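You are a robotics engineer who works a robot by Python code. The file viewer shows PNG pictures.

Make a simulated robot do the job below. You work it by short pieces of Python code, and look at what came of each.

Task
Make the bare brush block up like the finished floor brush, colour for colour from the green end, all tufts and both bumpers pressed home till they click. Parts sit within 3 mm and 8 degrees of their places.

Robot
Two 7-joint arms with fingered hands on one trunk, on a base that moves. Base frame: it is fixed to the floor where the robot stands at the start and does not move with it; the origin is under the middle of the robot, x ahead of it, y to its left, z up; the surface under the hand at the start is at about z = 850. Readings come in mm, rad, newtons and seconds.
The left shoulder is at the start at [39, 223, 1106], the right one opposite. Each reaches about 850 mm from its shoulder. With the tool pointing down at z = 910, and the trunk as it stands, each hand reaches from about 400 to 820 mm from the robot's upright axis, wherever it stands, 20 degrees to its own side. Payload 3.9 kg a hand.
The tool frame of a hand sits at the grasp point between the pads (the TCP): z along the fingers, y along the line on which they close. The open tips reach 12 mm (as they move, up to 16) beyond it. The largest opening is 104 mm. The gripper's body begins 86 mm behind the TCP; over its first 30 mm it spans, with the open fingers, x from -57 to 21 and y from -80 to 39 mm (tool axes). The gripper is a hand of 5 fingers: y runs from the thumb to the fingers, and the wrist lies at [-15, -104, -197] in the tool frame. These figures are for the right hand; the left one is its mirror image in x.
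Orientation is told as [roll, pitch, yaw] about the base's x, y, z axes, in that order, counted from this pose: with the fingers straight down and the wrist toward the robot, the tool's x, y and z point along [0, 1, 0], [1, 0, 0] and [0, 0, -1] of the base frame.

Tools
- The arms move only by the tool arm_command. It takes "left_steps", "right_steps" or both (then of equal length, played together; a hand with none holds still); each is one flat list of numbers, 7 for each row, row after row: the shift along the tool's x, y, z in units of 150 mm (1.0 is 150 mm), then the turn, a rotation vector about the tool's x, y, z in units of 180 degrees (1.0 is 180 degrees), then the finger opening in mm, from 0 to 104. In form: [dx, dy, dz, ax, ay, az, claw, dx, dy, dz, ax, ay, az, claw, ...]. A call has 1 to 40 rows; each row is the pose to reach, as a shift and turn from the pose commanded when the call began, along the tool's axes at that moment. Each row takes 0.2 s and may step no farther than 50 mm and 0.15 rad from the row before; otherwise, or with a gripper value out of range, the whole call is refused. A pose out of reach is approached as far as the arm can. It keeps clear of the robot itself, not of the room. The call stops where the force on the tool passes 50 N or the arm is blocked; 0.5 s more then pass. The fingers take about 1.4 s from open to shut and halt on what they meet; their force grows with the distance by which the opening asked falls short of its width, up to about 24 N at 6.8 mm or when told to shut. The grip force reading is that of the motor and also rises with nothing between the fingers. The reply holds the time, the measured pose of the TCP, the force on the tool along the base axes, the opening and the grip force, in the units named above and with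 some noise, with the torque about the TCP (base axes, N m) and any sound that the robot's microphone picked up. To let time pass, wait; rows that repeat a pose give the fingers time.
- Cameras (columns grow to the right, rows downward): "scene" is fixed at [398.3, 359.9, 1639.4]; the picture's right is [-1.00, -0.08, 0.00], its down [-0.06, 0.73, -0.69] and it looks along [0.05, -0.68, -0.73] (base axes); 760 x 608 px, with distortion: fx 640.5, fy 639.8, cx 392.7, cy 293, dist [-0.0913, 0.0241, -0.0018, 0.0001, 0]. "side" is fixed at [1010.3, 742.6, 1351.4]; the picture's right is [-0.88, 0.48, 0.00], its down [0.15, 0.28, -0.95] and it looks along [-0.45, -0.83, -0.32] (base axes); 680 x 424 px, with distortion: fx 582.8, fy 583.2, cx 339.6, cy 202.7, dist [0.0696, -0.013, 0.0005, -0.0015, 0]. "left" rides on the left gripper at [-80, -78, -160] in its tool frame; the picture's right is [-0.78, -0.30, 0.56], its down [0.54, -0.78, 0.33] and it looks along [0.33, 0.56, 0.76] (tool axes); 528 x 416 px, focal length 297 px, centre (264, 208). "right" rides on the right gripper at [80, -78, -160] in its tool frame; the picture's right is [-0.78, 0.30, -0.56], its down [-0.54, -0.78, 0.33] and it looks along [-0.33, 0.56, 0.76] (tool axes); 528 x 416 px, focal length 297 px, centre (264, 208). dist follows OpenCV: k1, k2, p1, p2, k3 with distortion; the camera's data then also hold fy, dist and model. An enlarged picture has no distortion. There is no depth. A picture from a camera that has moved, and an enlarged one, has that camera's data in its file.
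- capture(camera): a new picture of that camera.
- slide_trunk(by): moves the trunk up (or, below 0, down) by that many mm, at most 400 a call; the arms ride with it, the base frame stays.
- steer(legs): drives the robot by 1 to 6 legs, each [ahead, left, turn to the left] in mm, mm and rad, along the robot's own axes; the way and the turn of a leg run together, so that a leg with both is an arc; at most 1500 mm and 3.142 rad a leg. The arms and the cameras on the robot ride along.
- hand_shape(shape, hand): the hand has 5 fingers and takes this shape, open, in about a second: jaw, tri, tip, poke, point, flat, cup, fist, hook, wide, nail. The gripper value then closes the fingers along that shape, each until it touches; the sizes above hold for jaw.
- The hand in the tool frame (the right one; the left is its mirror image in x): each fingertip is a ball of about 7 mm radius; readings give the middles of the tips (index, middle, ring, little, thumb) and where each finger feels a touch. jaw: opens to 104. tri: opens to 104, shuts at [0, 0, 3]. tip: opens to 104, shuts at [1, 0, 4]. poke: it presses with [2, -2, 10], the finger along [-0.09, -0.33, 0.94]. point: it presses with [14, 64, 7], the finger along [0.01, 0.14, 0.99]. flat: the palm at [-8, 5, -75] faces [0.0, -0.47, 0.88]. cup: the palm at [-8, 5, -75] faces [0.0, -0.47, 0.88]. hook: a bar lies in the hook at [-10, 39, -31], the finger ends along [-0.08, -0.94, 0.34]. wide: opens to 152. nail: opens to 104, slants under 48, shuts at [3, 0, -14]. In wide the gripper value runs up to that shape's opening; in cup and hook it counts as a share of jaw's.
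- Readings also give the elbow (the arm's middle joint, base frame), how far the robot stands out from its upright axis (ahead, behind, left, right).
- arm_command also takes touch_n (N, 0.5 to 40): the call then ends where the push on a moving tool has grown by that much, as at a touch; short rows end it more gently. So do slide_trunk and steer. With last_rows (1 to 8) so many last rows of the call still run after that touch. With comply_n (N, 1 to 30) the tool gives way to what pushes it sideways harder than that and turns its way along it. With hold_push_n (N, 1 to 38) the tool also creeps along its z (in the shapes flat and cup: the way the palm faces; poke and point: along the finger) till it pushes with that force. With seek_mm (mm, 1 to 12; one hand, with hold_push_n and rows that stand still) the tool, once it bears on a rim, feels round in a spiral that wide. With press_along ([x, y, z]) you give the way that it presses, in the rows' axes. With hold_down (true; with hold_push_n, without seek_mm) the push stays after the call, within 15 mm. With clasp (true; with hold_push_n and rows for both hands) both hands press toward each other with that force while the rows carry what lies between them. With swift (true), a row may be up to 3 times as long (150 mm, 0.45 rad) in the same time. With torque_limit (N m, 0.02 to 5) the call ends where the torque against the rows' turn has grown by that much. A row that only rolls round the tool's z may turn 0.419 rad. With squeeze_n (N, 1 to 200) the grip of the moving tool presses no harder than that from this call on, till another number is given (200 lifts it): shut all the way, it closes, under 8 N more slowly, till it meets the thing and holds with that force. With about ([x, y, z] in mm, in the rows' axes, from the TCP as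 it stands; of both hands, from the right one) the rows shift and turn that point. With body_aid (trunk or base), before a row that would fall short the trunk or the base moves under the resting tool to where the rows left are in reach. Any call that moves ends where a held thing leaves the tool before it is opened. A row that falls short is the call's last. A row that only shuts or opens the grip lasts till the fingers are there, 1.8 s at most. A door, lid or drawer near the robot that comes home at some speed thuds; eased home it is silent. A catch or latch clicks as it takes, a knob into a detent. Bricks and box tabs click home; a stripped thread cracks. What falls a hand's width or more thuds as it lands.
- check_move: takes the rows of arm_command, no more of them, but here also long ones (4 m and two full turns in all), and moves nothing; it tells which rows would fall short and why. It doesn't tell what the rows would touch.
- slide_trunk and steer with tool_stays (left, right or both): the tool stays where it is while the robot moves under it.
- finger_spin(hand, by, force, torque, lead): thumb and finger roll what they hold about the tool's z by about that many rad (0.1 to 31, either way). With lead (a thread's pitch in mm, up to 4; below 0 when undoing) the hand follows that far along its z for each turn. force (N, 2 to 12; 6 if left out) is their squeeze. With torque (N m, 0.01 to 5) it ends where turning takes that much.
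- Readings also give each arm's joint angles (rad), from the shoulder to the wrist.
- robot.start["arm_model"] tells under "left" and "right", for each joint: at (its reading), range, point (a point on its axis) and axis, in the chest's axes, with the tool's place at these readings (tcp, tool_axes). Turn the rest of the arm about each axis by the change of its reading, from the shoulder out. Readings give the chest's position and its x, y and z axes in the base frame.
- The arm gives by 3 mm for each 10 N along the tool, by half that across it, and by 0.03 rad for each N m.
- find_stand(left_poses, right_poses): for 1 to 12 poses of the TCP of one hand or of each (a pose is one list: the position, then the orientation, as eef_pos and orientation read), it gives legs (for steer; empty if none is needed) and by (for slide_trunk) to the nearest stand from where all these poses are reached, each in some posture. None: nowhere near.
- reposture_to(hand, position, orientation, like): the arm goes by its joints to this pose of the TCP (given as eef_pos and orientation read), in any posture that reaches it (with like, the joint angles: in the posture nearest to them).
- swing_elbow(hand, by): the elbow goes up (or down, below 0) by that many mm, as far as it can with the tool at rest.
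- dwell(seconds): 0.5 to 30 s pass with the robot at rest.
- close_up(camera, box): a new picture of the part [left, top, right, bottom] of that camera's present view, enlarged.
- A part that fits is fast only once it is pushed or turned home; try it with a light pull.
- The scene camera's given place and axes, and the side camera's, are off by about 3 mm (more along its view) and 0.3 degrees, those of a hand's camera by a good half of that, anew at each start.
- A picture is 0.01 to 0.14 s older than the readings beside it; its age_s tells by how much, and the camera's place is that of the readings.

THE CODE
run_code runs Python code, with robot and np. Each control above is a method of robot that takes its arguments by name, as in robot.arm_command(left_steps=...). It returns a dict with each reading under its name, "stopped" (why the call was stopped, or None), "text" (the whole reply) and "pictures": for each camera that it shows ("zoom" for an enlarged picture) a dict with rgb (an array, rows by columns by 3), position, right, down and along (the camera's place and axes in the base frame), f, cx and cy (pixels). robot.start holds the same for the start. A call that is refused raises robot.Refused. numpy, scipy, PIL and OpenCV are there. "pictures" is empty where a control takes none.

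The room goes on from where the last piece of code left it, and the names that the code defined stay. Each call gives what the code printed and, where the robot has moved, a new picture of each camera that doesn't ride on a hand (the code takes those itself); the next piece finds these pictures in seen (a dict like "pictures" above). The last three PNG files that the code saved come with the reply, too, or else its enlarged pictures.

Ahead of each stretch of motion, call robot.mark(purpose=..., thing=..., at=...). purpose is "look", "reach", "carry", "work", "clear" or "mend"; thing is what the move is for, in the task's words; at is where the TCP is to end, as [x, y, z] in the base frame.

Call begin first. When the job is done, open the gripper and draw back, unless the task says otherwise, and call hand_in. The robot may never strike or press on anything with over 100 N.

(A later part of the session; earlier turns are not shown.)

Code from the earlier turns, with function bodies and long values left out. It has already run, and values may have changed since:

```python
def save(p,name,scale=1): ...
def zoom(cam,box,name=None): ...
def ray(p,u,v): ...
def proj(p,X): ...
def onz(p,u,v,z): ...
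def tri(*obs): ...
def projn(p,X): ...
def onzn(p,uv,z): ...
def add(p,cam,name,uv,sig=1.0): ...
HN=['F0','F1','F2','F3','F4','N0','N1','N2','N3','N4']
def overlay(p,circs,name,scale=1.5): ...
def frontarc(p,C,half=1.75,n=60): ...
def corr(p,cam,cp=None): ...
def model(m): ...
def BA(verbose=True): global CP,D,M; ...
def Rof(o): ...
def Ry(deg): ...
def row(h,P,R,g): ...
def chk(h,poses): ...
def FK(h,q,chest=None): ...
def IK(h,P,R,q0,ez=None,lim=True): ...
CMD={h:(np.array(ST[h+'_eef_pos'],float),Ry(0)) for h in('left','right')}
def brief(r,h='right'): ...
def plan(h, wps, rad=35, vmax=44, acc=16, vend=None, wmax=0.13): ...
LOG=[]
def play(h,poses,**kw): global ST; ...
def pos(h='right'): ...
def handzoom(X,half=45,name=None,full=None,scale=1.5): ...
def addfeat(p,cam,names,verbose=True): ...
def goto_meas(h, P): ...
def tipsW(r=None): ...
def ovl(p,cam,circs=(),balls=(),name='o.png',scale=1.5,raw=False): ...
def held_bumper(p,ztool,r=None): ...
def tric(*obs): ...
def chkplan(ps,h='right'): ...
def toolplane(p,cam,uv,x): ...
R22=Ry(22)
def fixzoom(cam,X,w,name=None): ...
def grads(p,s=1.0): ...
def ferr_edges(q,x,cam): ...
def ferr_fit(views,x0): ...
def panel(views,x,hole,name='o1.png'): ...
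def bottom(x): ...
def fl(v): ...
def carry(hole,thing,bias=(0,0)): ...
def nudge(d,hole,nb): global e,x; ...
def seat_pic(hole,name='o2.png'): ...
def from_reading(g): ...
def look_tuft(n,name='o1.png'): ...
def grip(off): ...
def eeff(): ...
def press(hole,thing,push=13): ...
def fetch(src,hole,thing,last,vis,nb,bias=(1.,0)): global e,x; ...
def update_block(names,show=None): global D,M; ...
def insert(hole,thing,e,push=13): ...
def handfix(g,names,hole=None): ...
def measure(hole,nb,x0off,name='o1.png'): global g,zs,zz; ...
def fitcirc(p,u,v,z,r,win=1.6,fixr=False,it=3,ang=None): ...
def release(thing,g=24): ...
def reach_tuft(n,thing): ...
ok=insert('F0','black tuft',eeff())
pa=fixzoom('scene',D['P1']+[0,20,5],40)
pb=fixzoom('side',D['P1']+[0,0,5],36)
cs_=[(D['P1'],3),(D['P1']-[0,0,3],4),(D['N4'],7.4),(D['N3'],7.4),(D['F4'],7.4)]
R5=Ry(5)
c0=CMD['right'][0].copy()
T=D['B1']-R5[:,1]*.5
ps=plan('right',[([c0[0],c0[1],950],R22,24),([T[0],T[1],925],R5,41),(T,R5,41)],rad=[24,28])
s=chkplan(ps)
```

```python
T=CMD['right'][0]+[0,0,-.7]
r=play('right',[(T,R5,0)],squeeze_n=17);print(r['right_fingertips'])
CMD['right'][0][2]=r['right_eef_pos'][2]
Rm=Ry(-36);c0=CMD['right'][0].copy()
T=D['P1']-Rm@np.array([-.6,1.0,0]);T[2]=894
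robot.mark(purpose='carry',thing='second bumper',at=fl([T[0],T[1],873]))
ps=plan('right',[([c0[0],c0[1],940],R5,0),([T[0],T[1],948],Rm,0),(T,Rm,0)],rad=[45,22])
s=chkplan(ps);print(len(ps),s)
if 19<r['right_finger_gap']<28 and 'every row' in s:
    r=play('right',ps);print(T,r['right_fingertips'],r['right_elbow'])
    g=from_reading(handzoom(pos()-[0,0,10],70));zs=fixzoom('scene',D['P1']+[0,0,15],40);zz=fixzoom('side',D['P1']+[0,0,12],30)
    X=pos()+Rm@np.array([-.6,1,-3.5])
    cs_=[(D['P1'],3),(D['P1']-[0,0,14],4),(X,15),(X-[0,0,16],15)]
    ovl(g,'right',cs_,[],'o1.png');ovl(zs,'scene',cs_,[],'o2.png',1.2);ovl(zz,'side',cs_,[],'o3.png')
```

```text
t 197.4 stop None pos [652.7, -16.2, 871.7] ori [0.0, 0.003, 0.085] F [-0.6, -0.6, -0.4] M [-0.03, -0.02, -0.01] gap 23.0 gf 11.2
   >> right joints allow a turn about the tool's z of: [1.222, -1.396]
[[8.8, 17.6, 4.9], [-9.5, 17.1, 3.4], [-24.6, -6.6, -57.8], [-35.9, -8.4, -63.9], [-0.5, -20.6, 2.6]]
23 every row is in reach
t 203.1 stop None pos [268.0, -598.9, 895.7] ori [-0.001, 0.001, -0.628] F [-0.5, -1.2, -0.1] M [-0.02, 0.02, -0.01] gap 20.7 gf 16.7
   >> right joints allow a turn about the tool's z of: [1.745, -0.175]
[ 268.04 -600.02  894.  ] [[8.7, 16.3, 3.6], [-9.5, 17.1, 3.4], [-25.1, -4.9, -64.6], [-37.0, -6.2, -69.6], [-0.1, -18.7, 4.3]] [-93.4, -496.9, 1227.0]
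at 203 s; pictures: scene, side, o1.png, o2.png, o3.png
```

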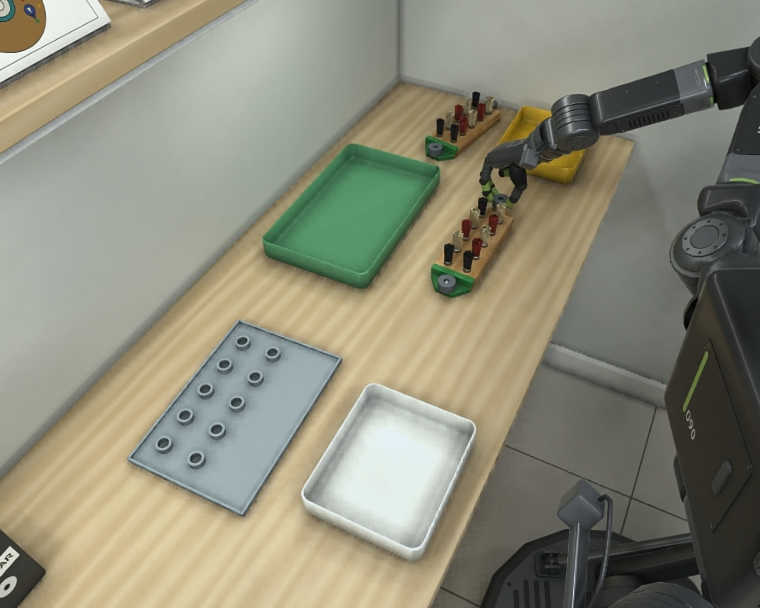

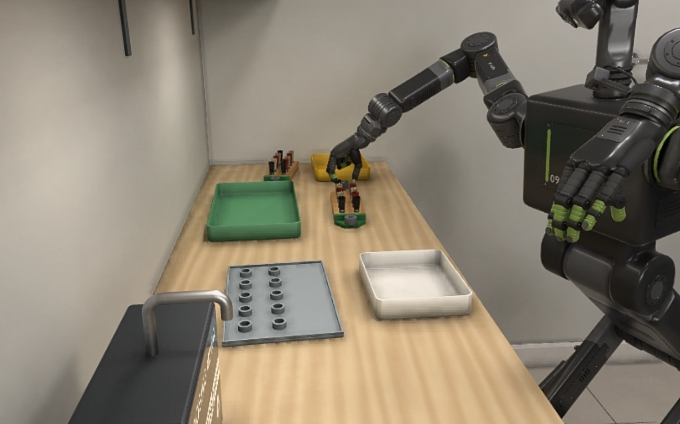

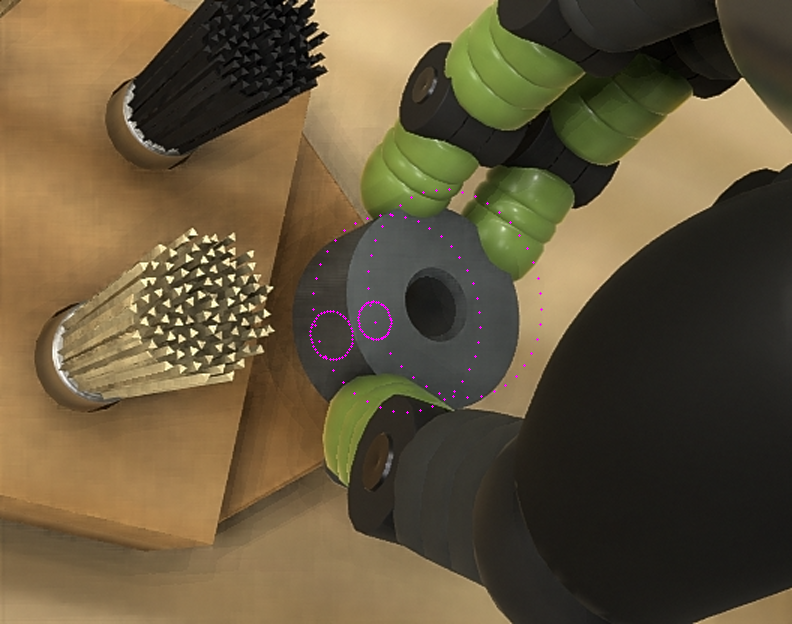

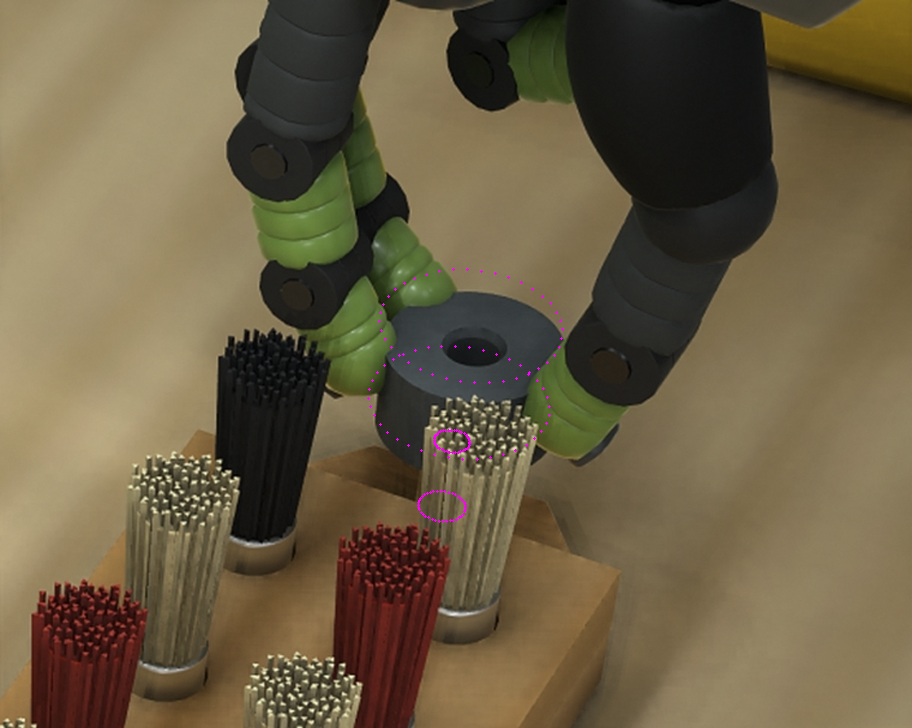

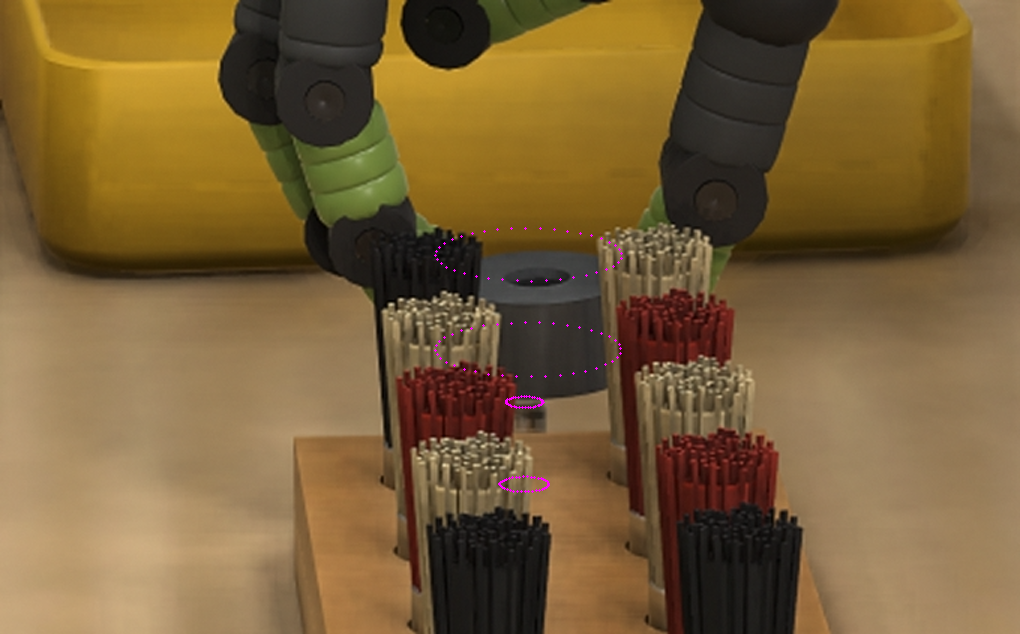

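```python
cs,rs,es=fitcirc(zs,474/1.2,346/1.2,895.5,15,win=1.5);cd,rd,ed=fitcirc(zz,537/1.5,277/1.5,895.5,5.5,win=.8,fixr=True);ch,rh,eh=fitcirc(g,433/1.5,305/1.5,895.5,15,win=1.5)
cs2,rs2,es2=fitcirc(zs,474/1.2,346/1.2,895.5,5.5,win=.7);ch2,rh2,eh2=fitcirc(g,436/1.5,304/1.5,895.5,5.5,win=.7)
print(cs,rs,es,cs2,rs2,es2,cd,rd,ed,ch,rh,eh,ch2,rh2,eh2)
# block pose from the hole rims in front of the ferrules and the first bumper
a=zoom('scene',[420,190,530,302]);qa=corr(a,'scene');obs=[]
for n in HN:
    if n in('F1','F2','F3','F4') : continue
    ang=np.arctan2(*(qa['position']-D[n])[1::-1])+np.linspace(-.5,1.4,40)
    c,r_,e_=fitcirc(qa,*projn(qa,D[n]+[0,0,5.6])[0],D[n][2]+5.6,6.7,win=1,fixr=True,ang=ang)
    print(n,onzn(qa,c,D[n][2]+5.6)[0]-D[n],round(e_,2))
c,r_,e_=fitcirc(qa,*projn(qa,D['P0']+[0,0,2.45])[0],D['P0'][2]+2.45,15,win=2);print('P0',onzn(qa,c,D['P0'][2]+2.45)[0]-D['P0'])
qh=corr(g,'right');ds=[]
for n in('N4','F4'):
    ang=np.arctan2(*(qh['position']-D[n])[1::-1])+np.linspace(-1.2,1.2,40)
    c,r_,e_=fitcirc(qh,*projn(qh,D[n])[0],D[n][2],7.4,win=1.2,fixr=True,ang=ang);ds.append(onzn(qh,c,D[n][2])[0]-D[n]);print(n,ds[-1],e_)
print('fixed',tric((zs,'scene',cs),(zz,'side',cd)),'all',tric((zs,'scene',cs),(zz,'side',cd),(g,'right',ch)),D['P1'])
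X=tric((zs,'scene',cs),(zz,'side',cd),(g,'right',ch))[0]
cs_=[(D['P1'],3),(D['P1']-[0,0,14],4),(X,15),(X,5.5),(X-[0,0,16],15),(D['N4'],7.4),(D['F4'],7.4)]
ovl(g,'right',cs_,[],'o1.png');ovl(zs,'scene',cs_,[],'o2.png',1.2);ovl(zz,'side',cs_,[],'o3.png')
```

```text
[395.92 289.33] 15.057042559921747 0.5744484180922208 [394.89 288.3 ] 5.346242378213493 0.31157382943430034 [357.12 184.21] 5.5 0.21066085926504552 [290.52 202.67] 15.023113474510055 0.4565420292830239 [290.57 202.3 ] 5.379056025678926 0.19663038682857528
F0 [-0.51 -1.1   5.6 ] 0.2
N0 [-0.51 -1.13  5.6 ] 0.29
N1 [-0.4  -1.09  5.6 ] 0.25
N2 [0.16 0.12 5.6 ] 0.11
N3 [ 0.03 -1.08  5.6 ] 0.13
N4 [0.17 0.11 5.6 ] 0.19
P0 [-0.07 -0.13  2.45]
N4 [-0.21 -0.63  0.  ] 1.1013579205268524
F4 [ 0.51 -0.59  0.  ] 0.9934052694510698
fixed (array([ 267.25, -599.34,  895.4 ]), [0.12, 0.12]) all (array([ 267.46, -598.54,  895.69]), [0.26, 0.3, 0.3]) [ 268.5  -601.09  873.97]
at 203 s; pictures: o1.png, o2.png, o3.png
```

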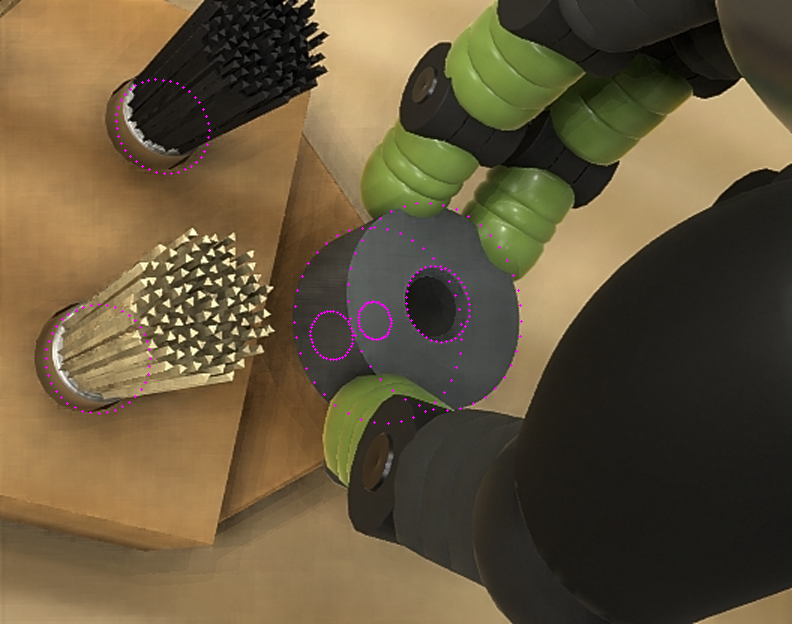

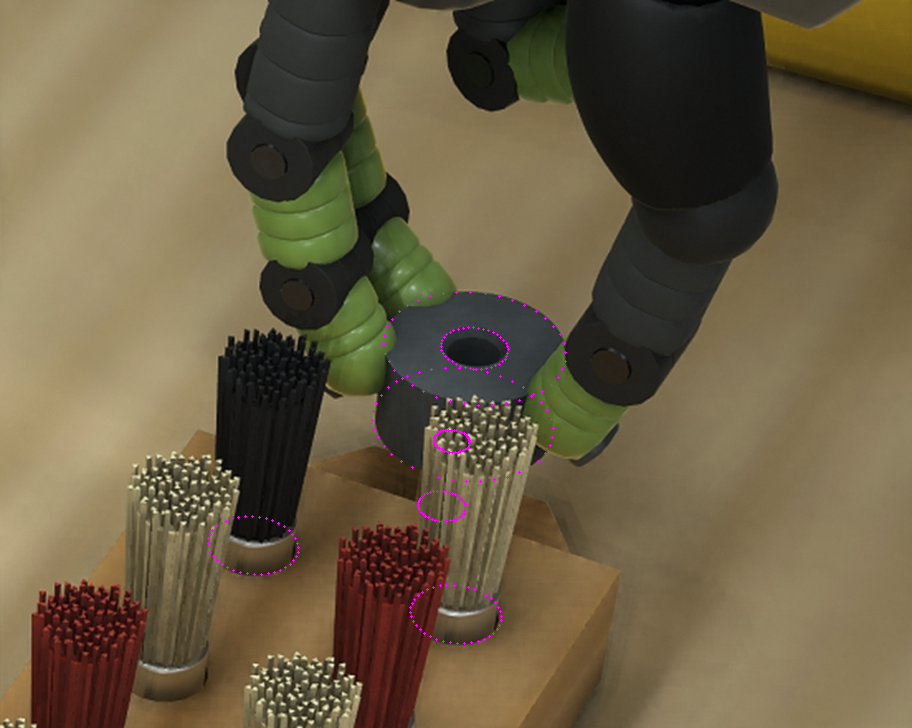

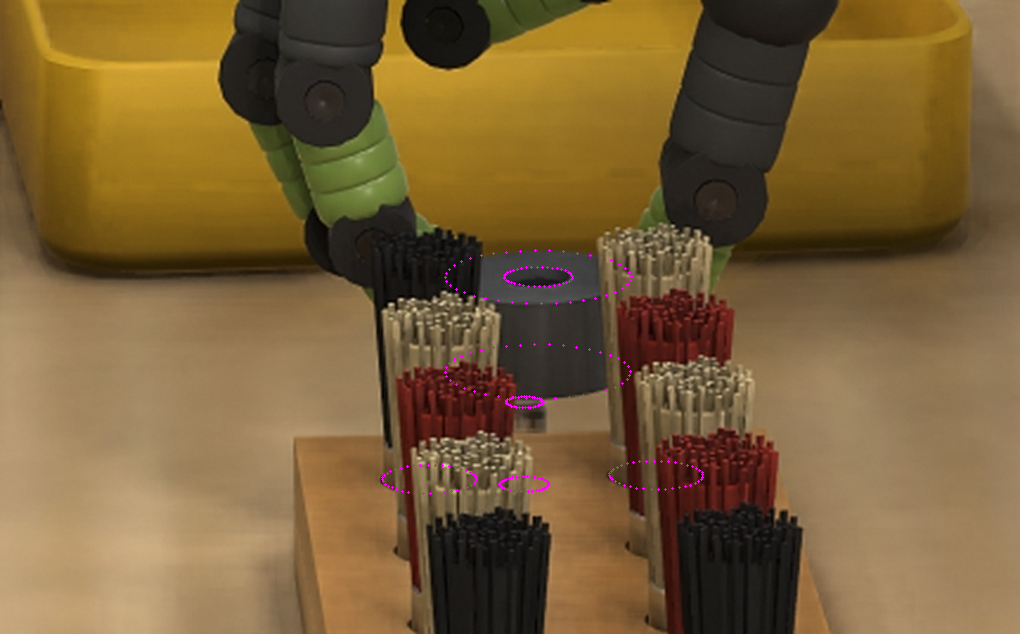

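```python
c0=CMD['right'][0].copy();dxy=np.array([1.3,-1.5,0])
ps=[(c0+dxy*a-[0,0,z],Rm,0) for a,z in((.8,2),(1,4.5),(1,8),(1,11.5),(1,15))]
cm=ps[-1][0].copy()
r=play('right',ps,touch_n=4)
if not r['stopped']:
    CMD['right']=(cm,Rm)
    robot.mark(purpose='work',thing='second bumper, press home and try with a light pull',at=fl([cm[0],cm[1],875]))
    r=play('right',[(cm,Rm,0)]*7,hold_push_n=14);print(r['right_fingertips'])
    if 'snap' in r['text']:
        up=min(r['right_force'][2]/1.7+1.2,9);c0=CMD['right'][0].copy()
        r=play('right',[(c0+[0,0,up*.6],Rm,0)]+[(c0+[0,0,up],Rm,0)]*2)
        CMD['right']=(np.array([cm[0],cm[1],r['right_eef_pos'][2]+.5]),Rm)
g=from_reading(handzoom(pos()-[0,0,5],60));zs=fixzoom('scene',D['P1']+[0,0,10],40);zz=fixzoom('side',D['P1']+[0,0,10],30)
X=D['P1']+[0,0,2.45];cs_=[(X,15),(X,5.5)]
ovl(g,'right',cs_,[],'o1.png');ovl(zs,'scene',cs_,[],'o2.png',1.2);ovl(zz,'side',cs_,[],'o3.png')
```

```text
t 204.5 stop None pos [269.3, -600.6, 879.1] ori [-0.001, 0.001, -0.629] F [-0.8, -0.2, 0.1] M [-0.02, 0.0, 0.01] gap 21.3 gf 17.0
   >> right joints allow a turn about the tool's z of: [1.745, -0.175]
t 206.4 stop None pos [270.0, -601.0, 873.2] ori [-0.002, -0.007, -0.63] F [-0.4, -2.9, 13.7] M [-0.01, -0.01, -0.01] gap 21.6 gf 16.7
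   >> right joints allow a turn about the tool's z of: [1.92, -0.175]
   >> heard: snap
[[9.0, 15.0, 2.9], [-8.7, 15.4, 3.6], [-25.1, -4.9, -64.6], [-37.0, -6.2, -69.6], [-0.8, -19.7, 2.7]]
t 207.1 stop None pos [269.3, -600.3, 875.2] ori [0.002, 0.002, -0.629] F [-0.8, -0.7, 1.1] M [0.0, -0.02, 0.01] gap 20.6 gf 17.0
   >> right joints allow a turn about the tool's z of: [1.92, -0.175]
at 207 s; pictures: scene, side, o1.png, o2.png, o3.png
```

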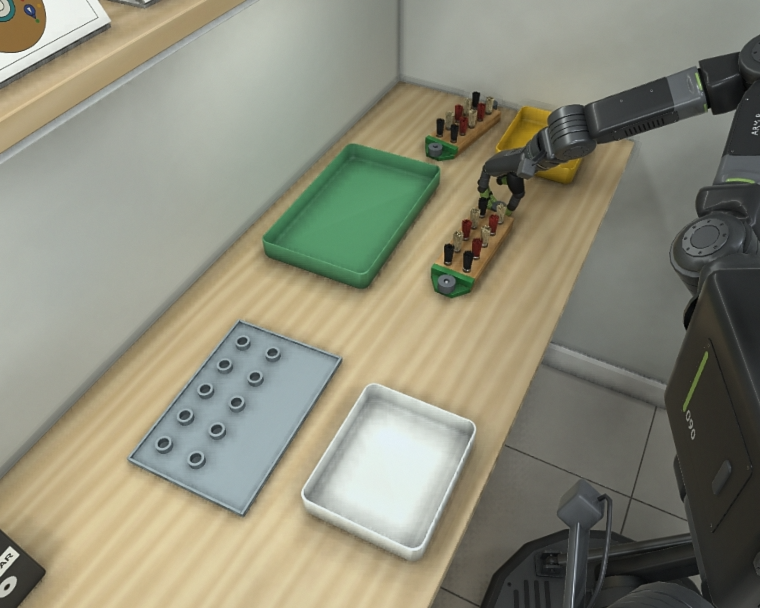

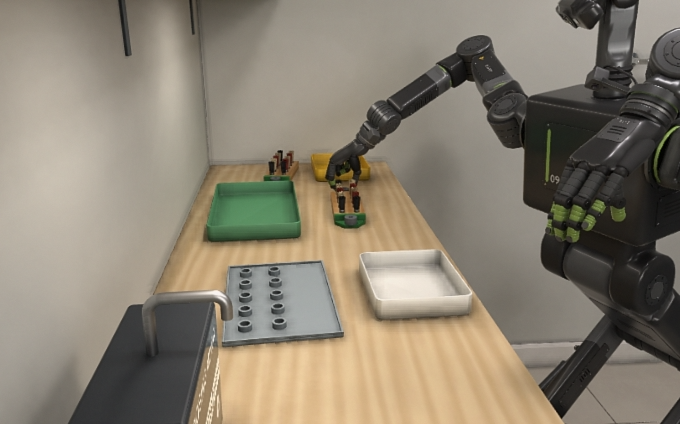

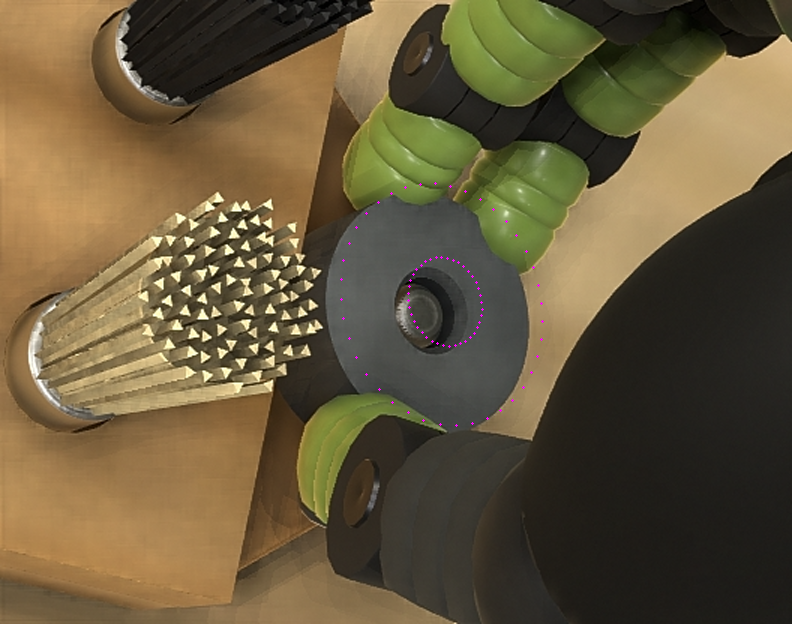

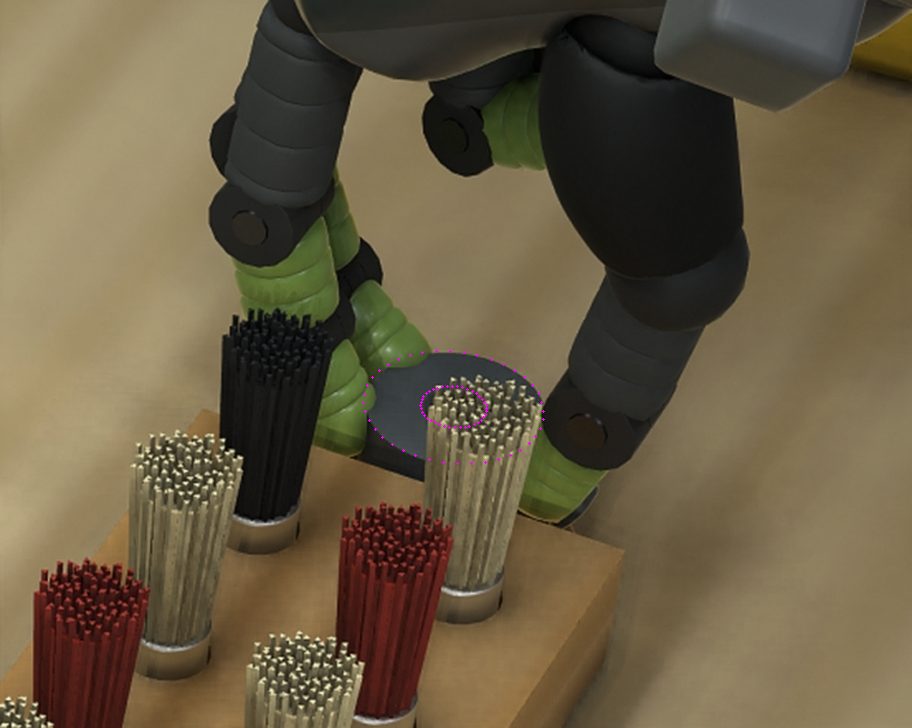

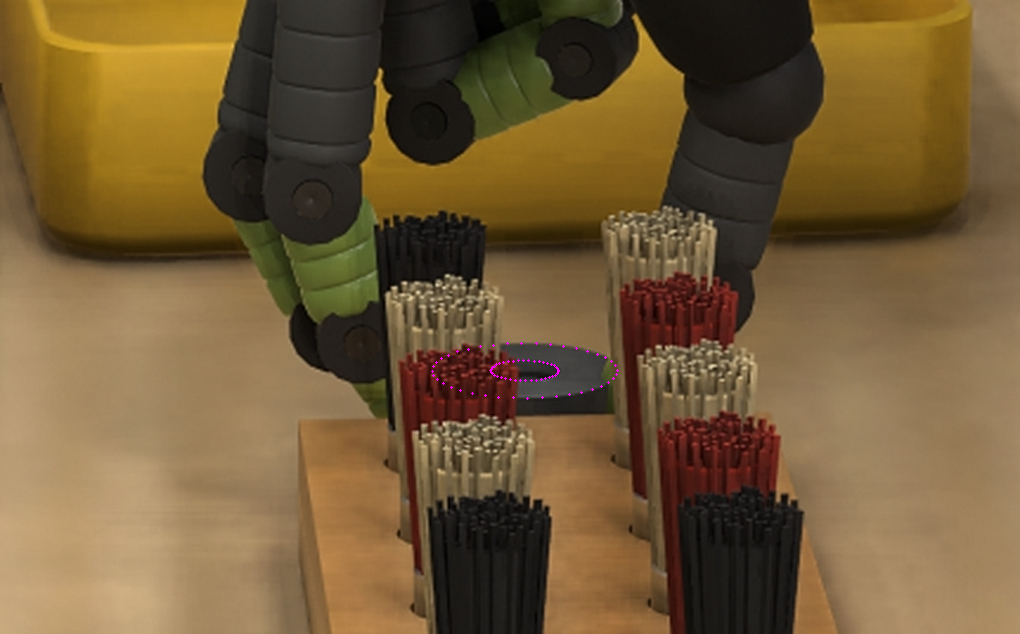

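```python
c0=CMD['right'][0].copy()
r=play('right',[(c0+[0,0,2.],Rm,0)]*3)
zz=fixzoom('side',D['P1']+[0,0,10],30);ovl(zz,'side',cs_,[],'o3.png',1.)
CMD['right']=(np.array([c0[0],c0[1],r['right_eef_pos'][2]+.5]),Rm)
if r['right_force'][2]<0.3:
    c0=CMD['right'][0].copy();E=np.array([250,-560,1070.])
    robot.mark(purpose='clear',thing='second bumper and the finished block',at=fl(E))
    r=play('right',[(c0,Rm,38)])
    ps=plan('right',[([c0[0],c0[1],975],Rm,40),(E,Ry(-20),90)],rad=[40])
    s=chkplan(ps);print(s)
    if 'every row' in s: r=play('right',ps)
    fa=zoom('scene',[415,180,535,305],'o1.png');fb=zoom('side',[255,135,385,235],'o2.png')
```

```text
t 207.8 stop None pos [270.2, -600.9, 877.3] ori [0.002, 0.002, -0.629] F [-0.9, 1.1, -1.3] M [-0.02, -0.04, 0.0] gap 20.5 gf 16.7
   >> right joints allow a turn about the tool's z of: [1.92, -0.175]
t 209.4 stop None pos [270.3, -601.2, 878.4] ori [0.0, 0.001, -0.629] F [-0.8, 0.4, 0.3] M [-0.01, -0.02, 0.0] gap 37.6 gf 0.0
   >> right joints allow a turn about the tool's z of: [1.92, -0.175]
every row is in reach
t 211.7 stop None pos [249.9, -559.8, 1069.2] ori [-0.001, 0.001, -0.353] F [0.0, -0.1, 0.2] M [0.01, 0.03, -0.02] gap 90.7 gf 0.1
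   >> right joints allow a turn about the tool's z of: [3.316, -1.745]
at 212 s; pictures: scene, side, o3.png, o1.png, o2.png
```

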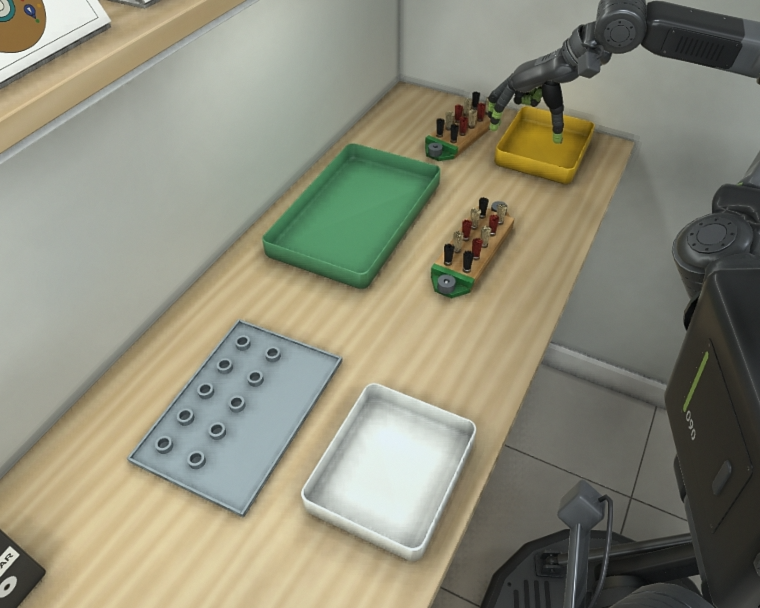

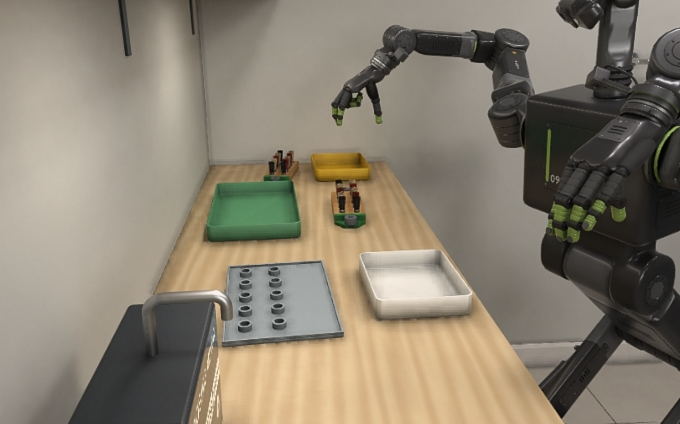

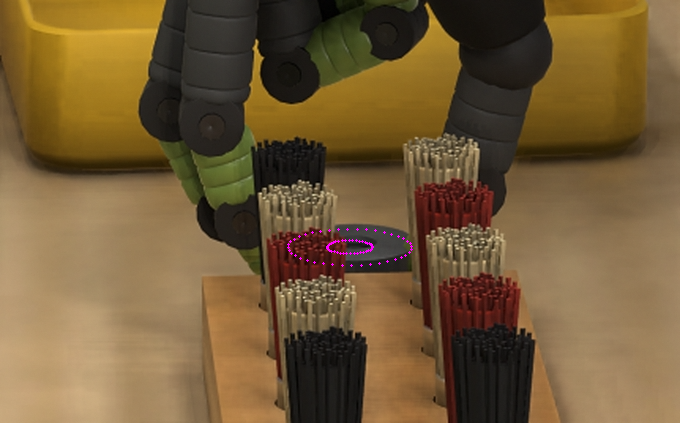

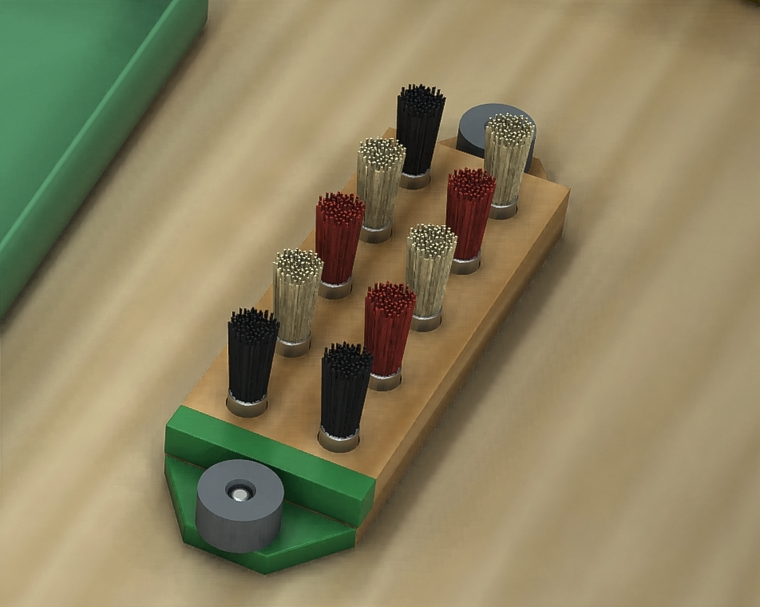

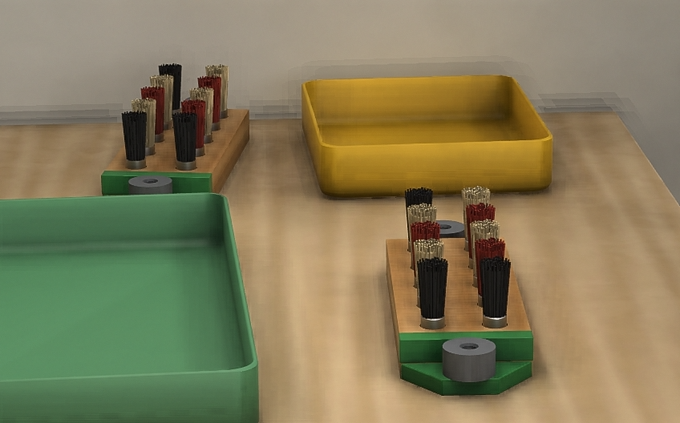

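```python
cs_=[(D[n]+[0,0,6],7) for n in HN]+[(D[n]+[0,0,38],9) for n in HN]+[(D[n]+[0,0,2.45],15) for n in('P0','P1')]
ovl(fa,'scene',cs_,[],'o1.png',1.5)
fb=zoom('side',[320,174,380,230]);ovl(fb,'side',[(D[n]+[0,0,38],9) for n in HN]+[(D[n]+[0,0,2.45],15) for n in('P0','P1')],[],'o2.png',1.5)
g=handzoom(D['F4'],100,'o3.png')
print([('snap' in l['text']) for l in LOG].count(True),'snaps; other sounds:',[x_ for l in LOG for x_ in l['text'].split('\n') if x_.startswith('heard') and x_.strip()!='heard: snap'],'stops',[l['stopped'] for l in LOG if l['stopped']])
```

```text
12 snaps; other sounds: [] stops []
at 212 s; pictures: o1.png, o2.png, o3.png
```

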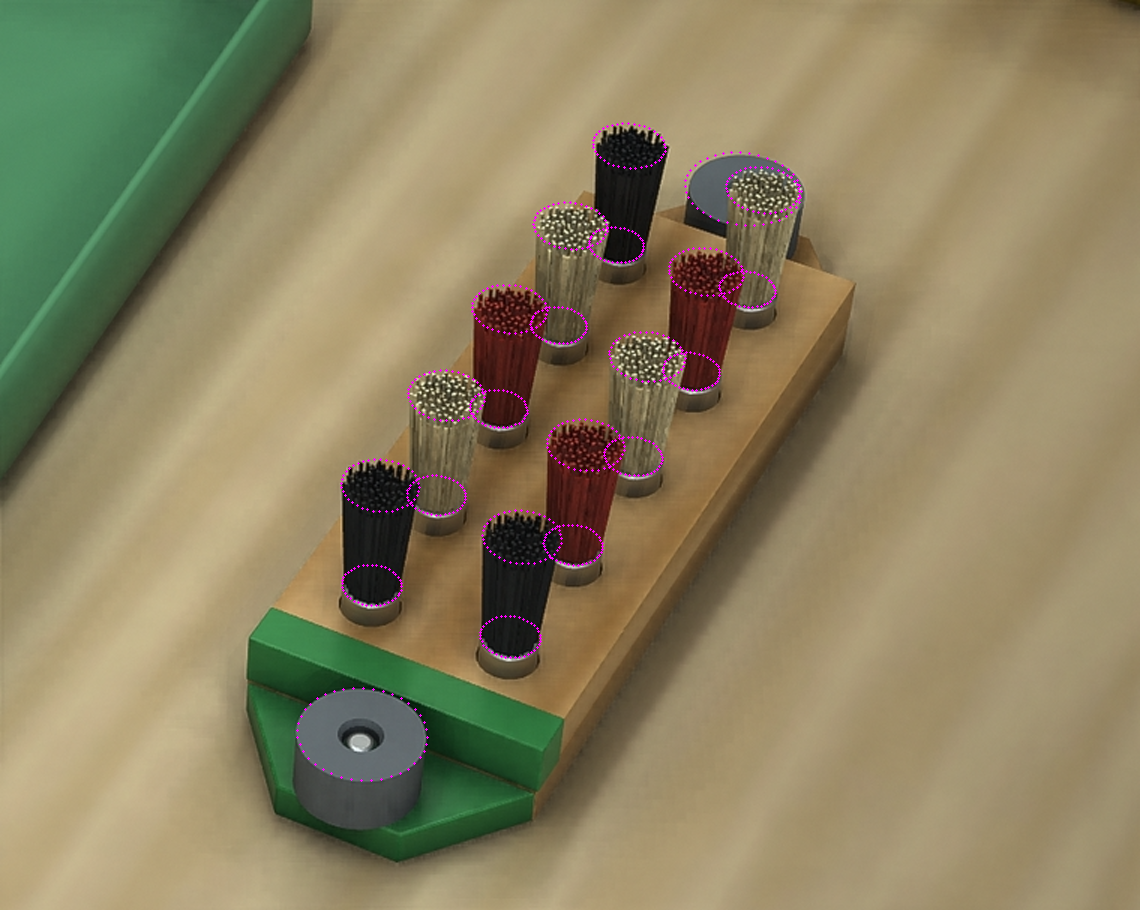

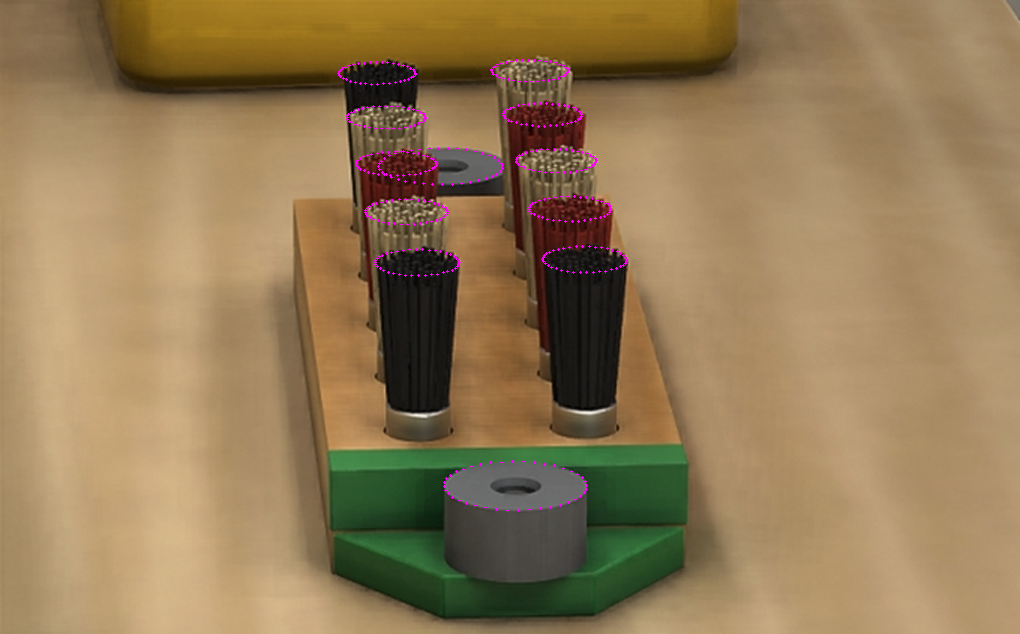

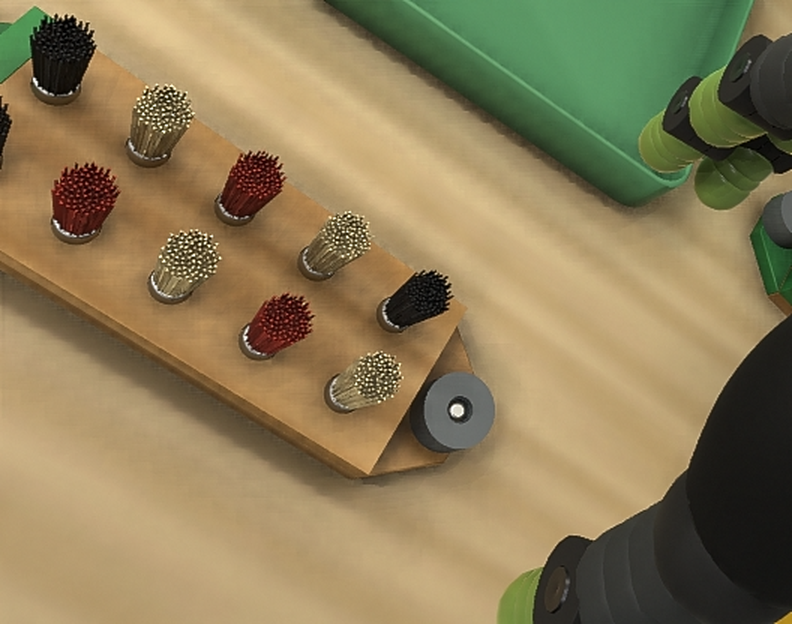

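Request:
hand_in()

```text
Handed in.
```

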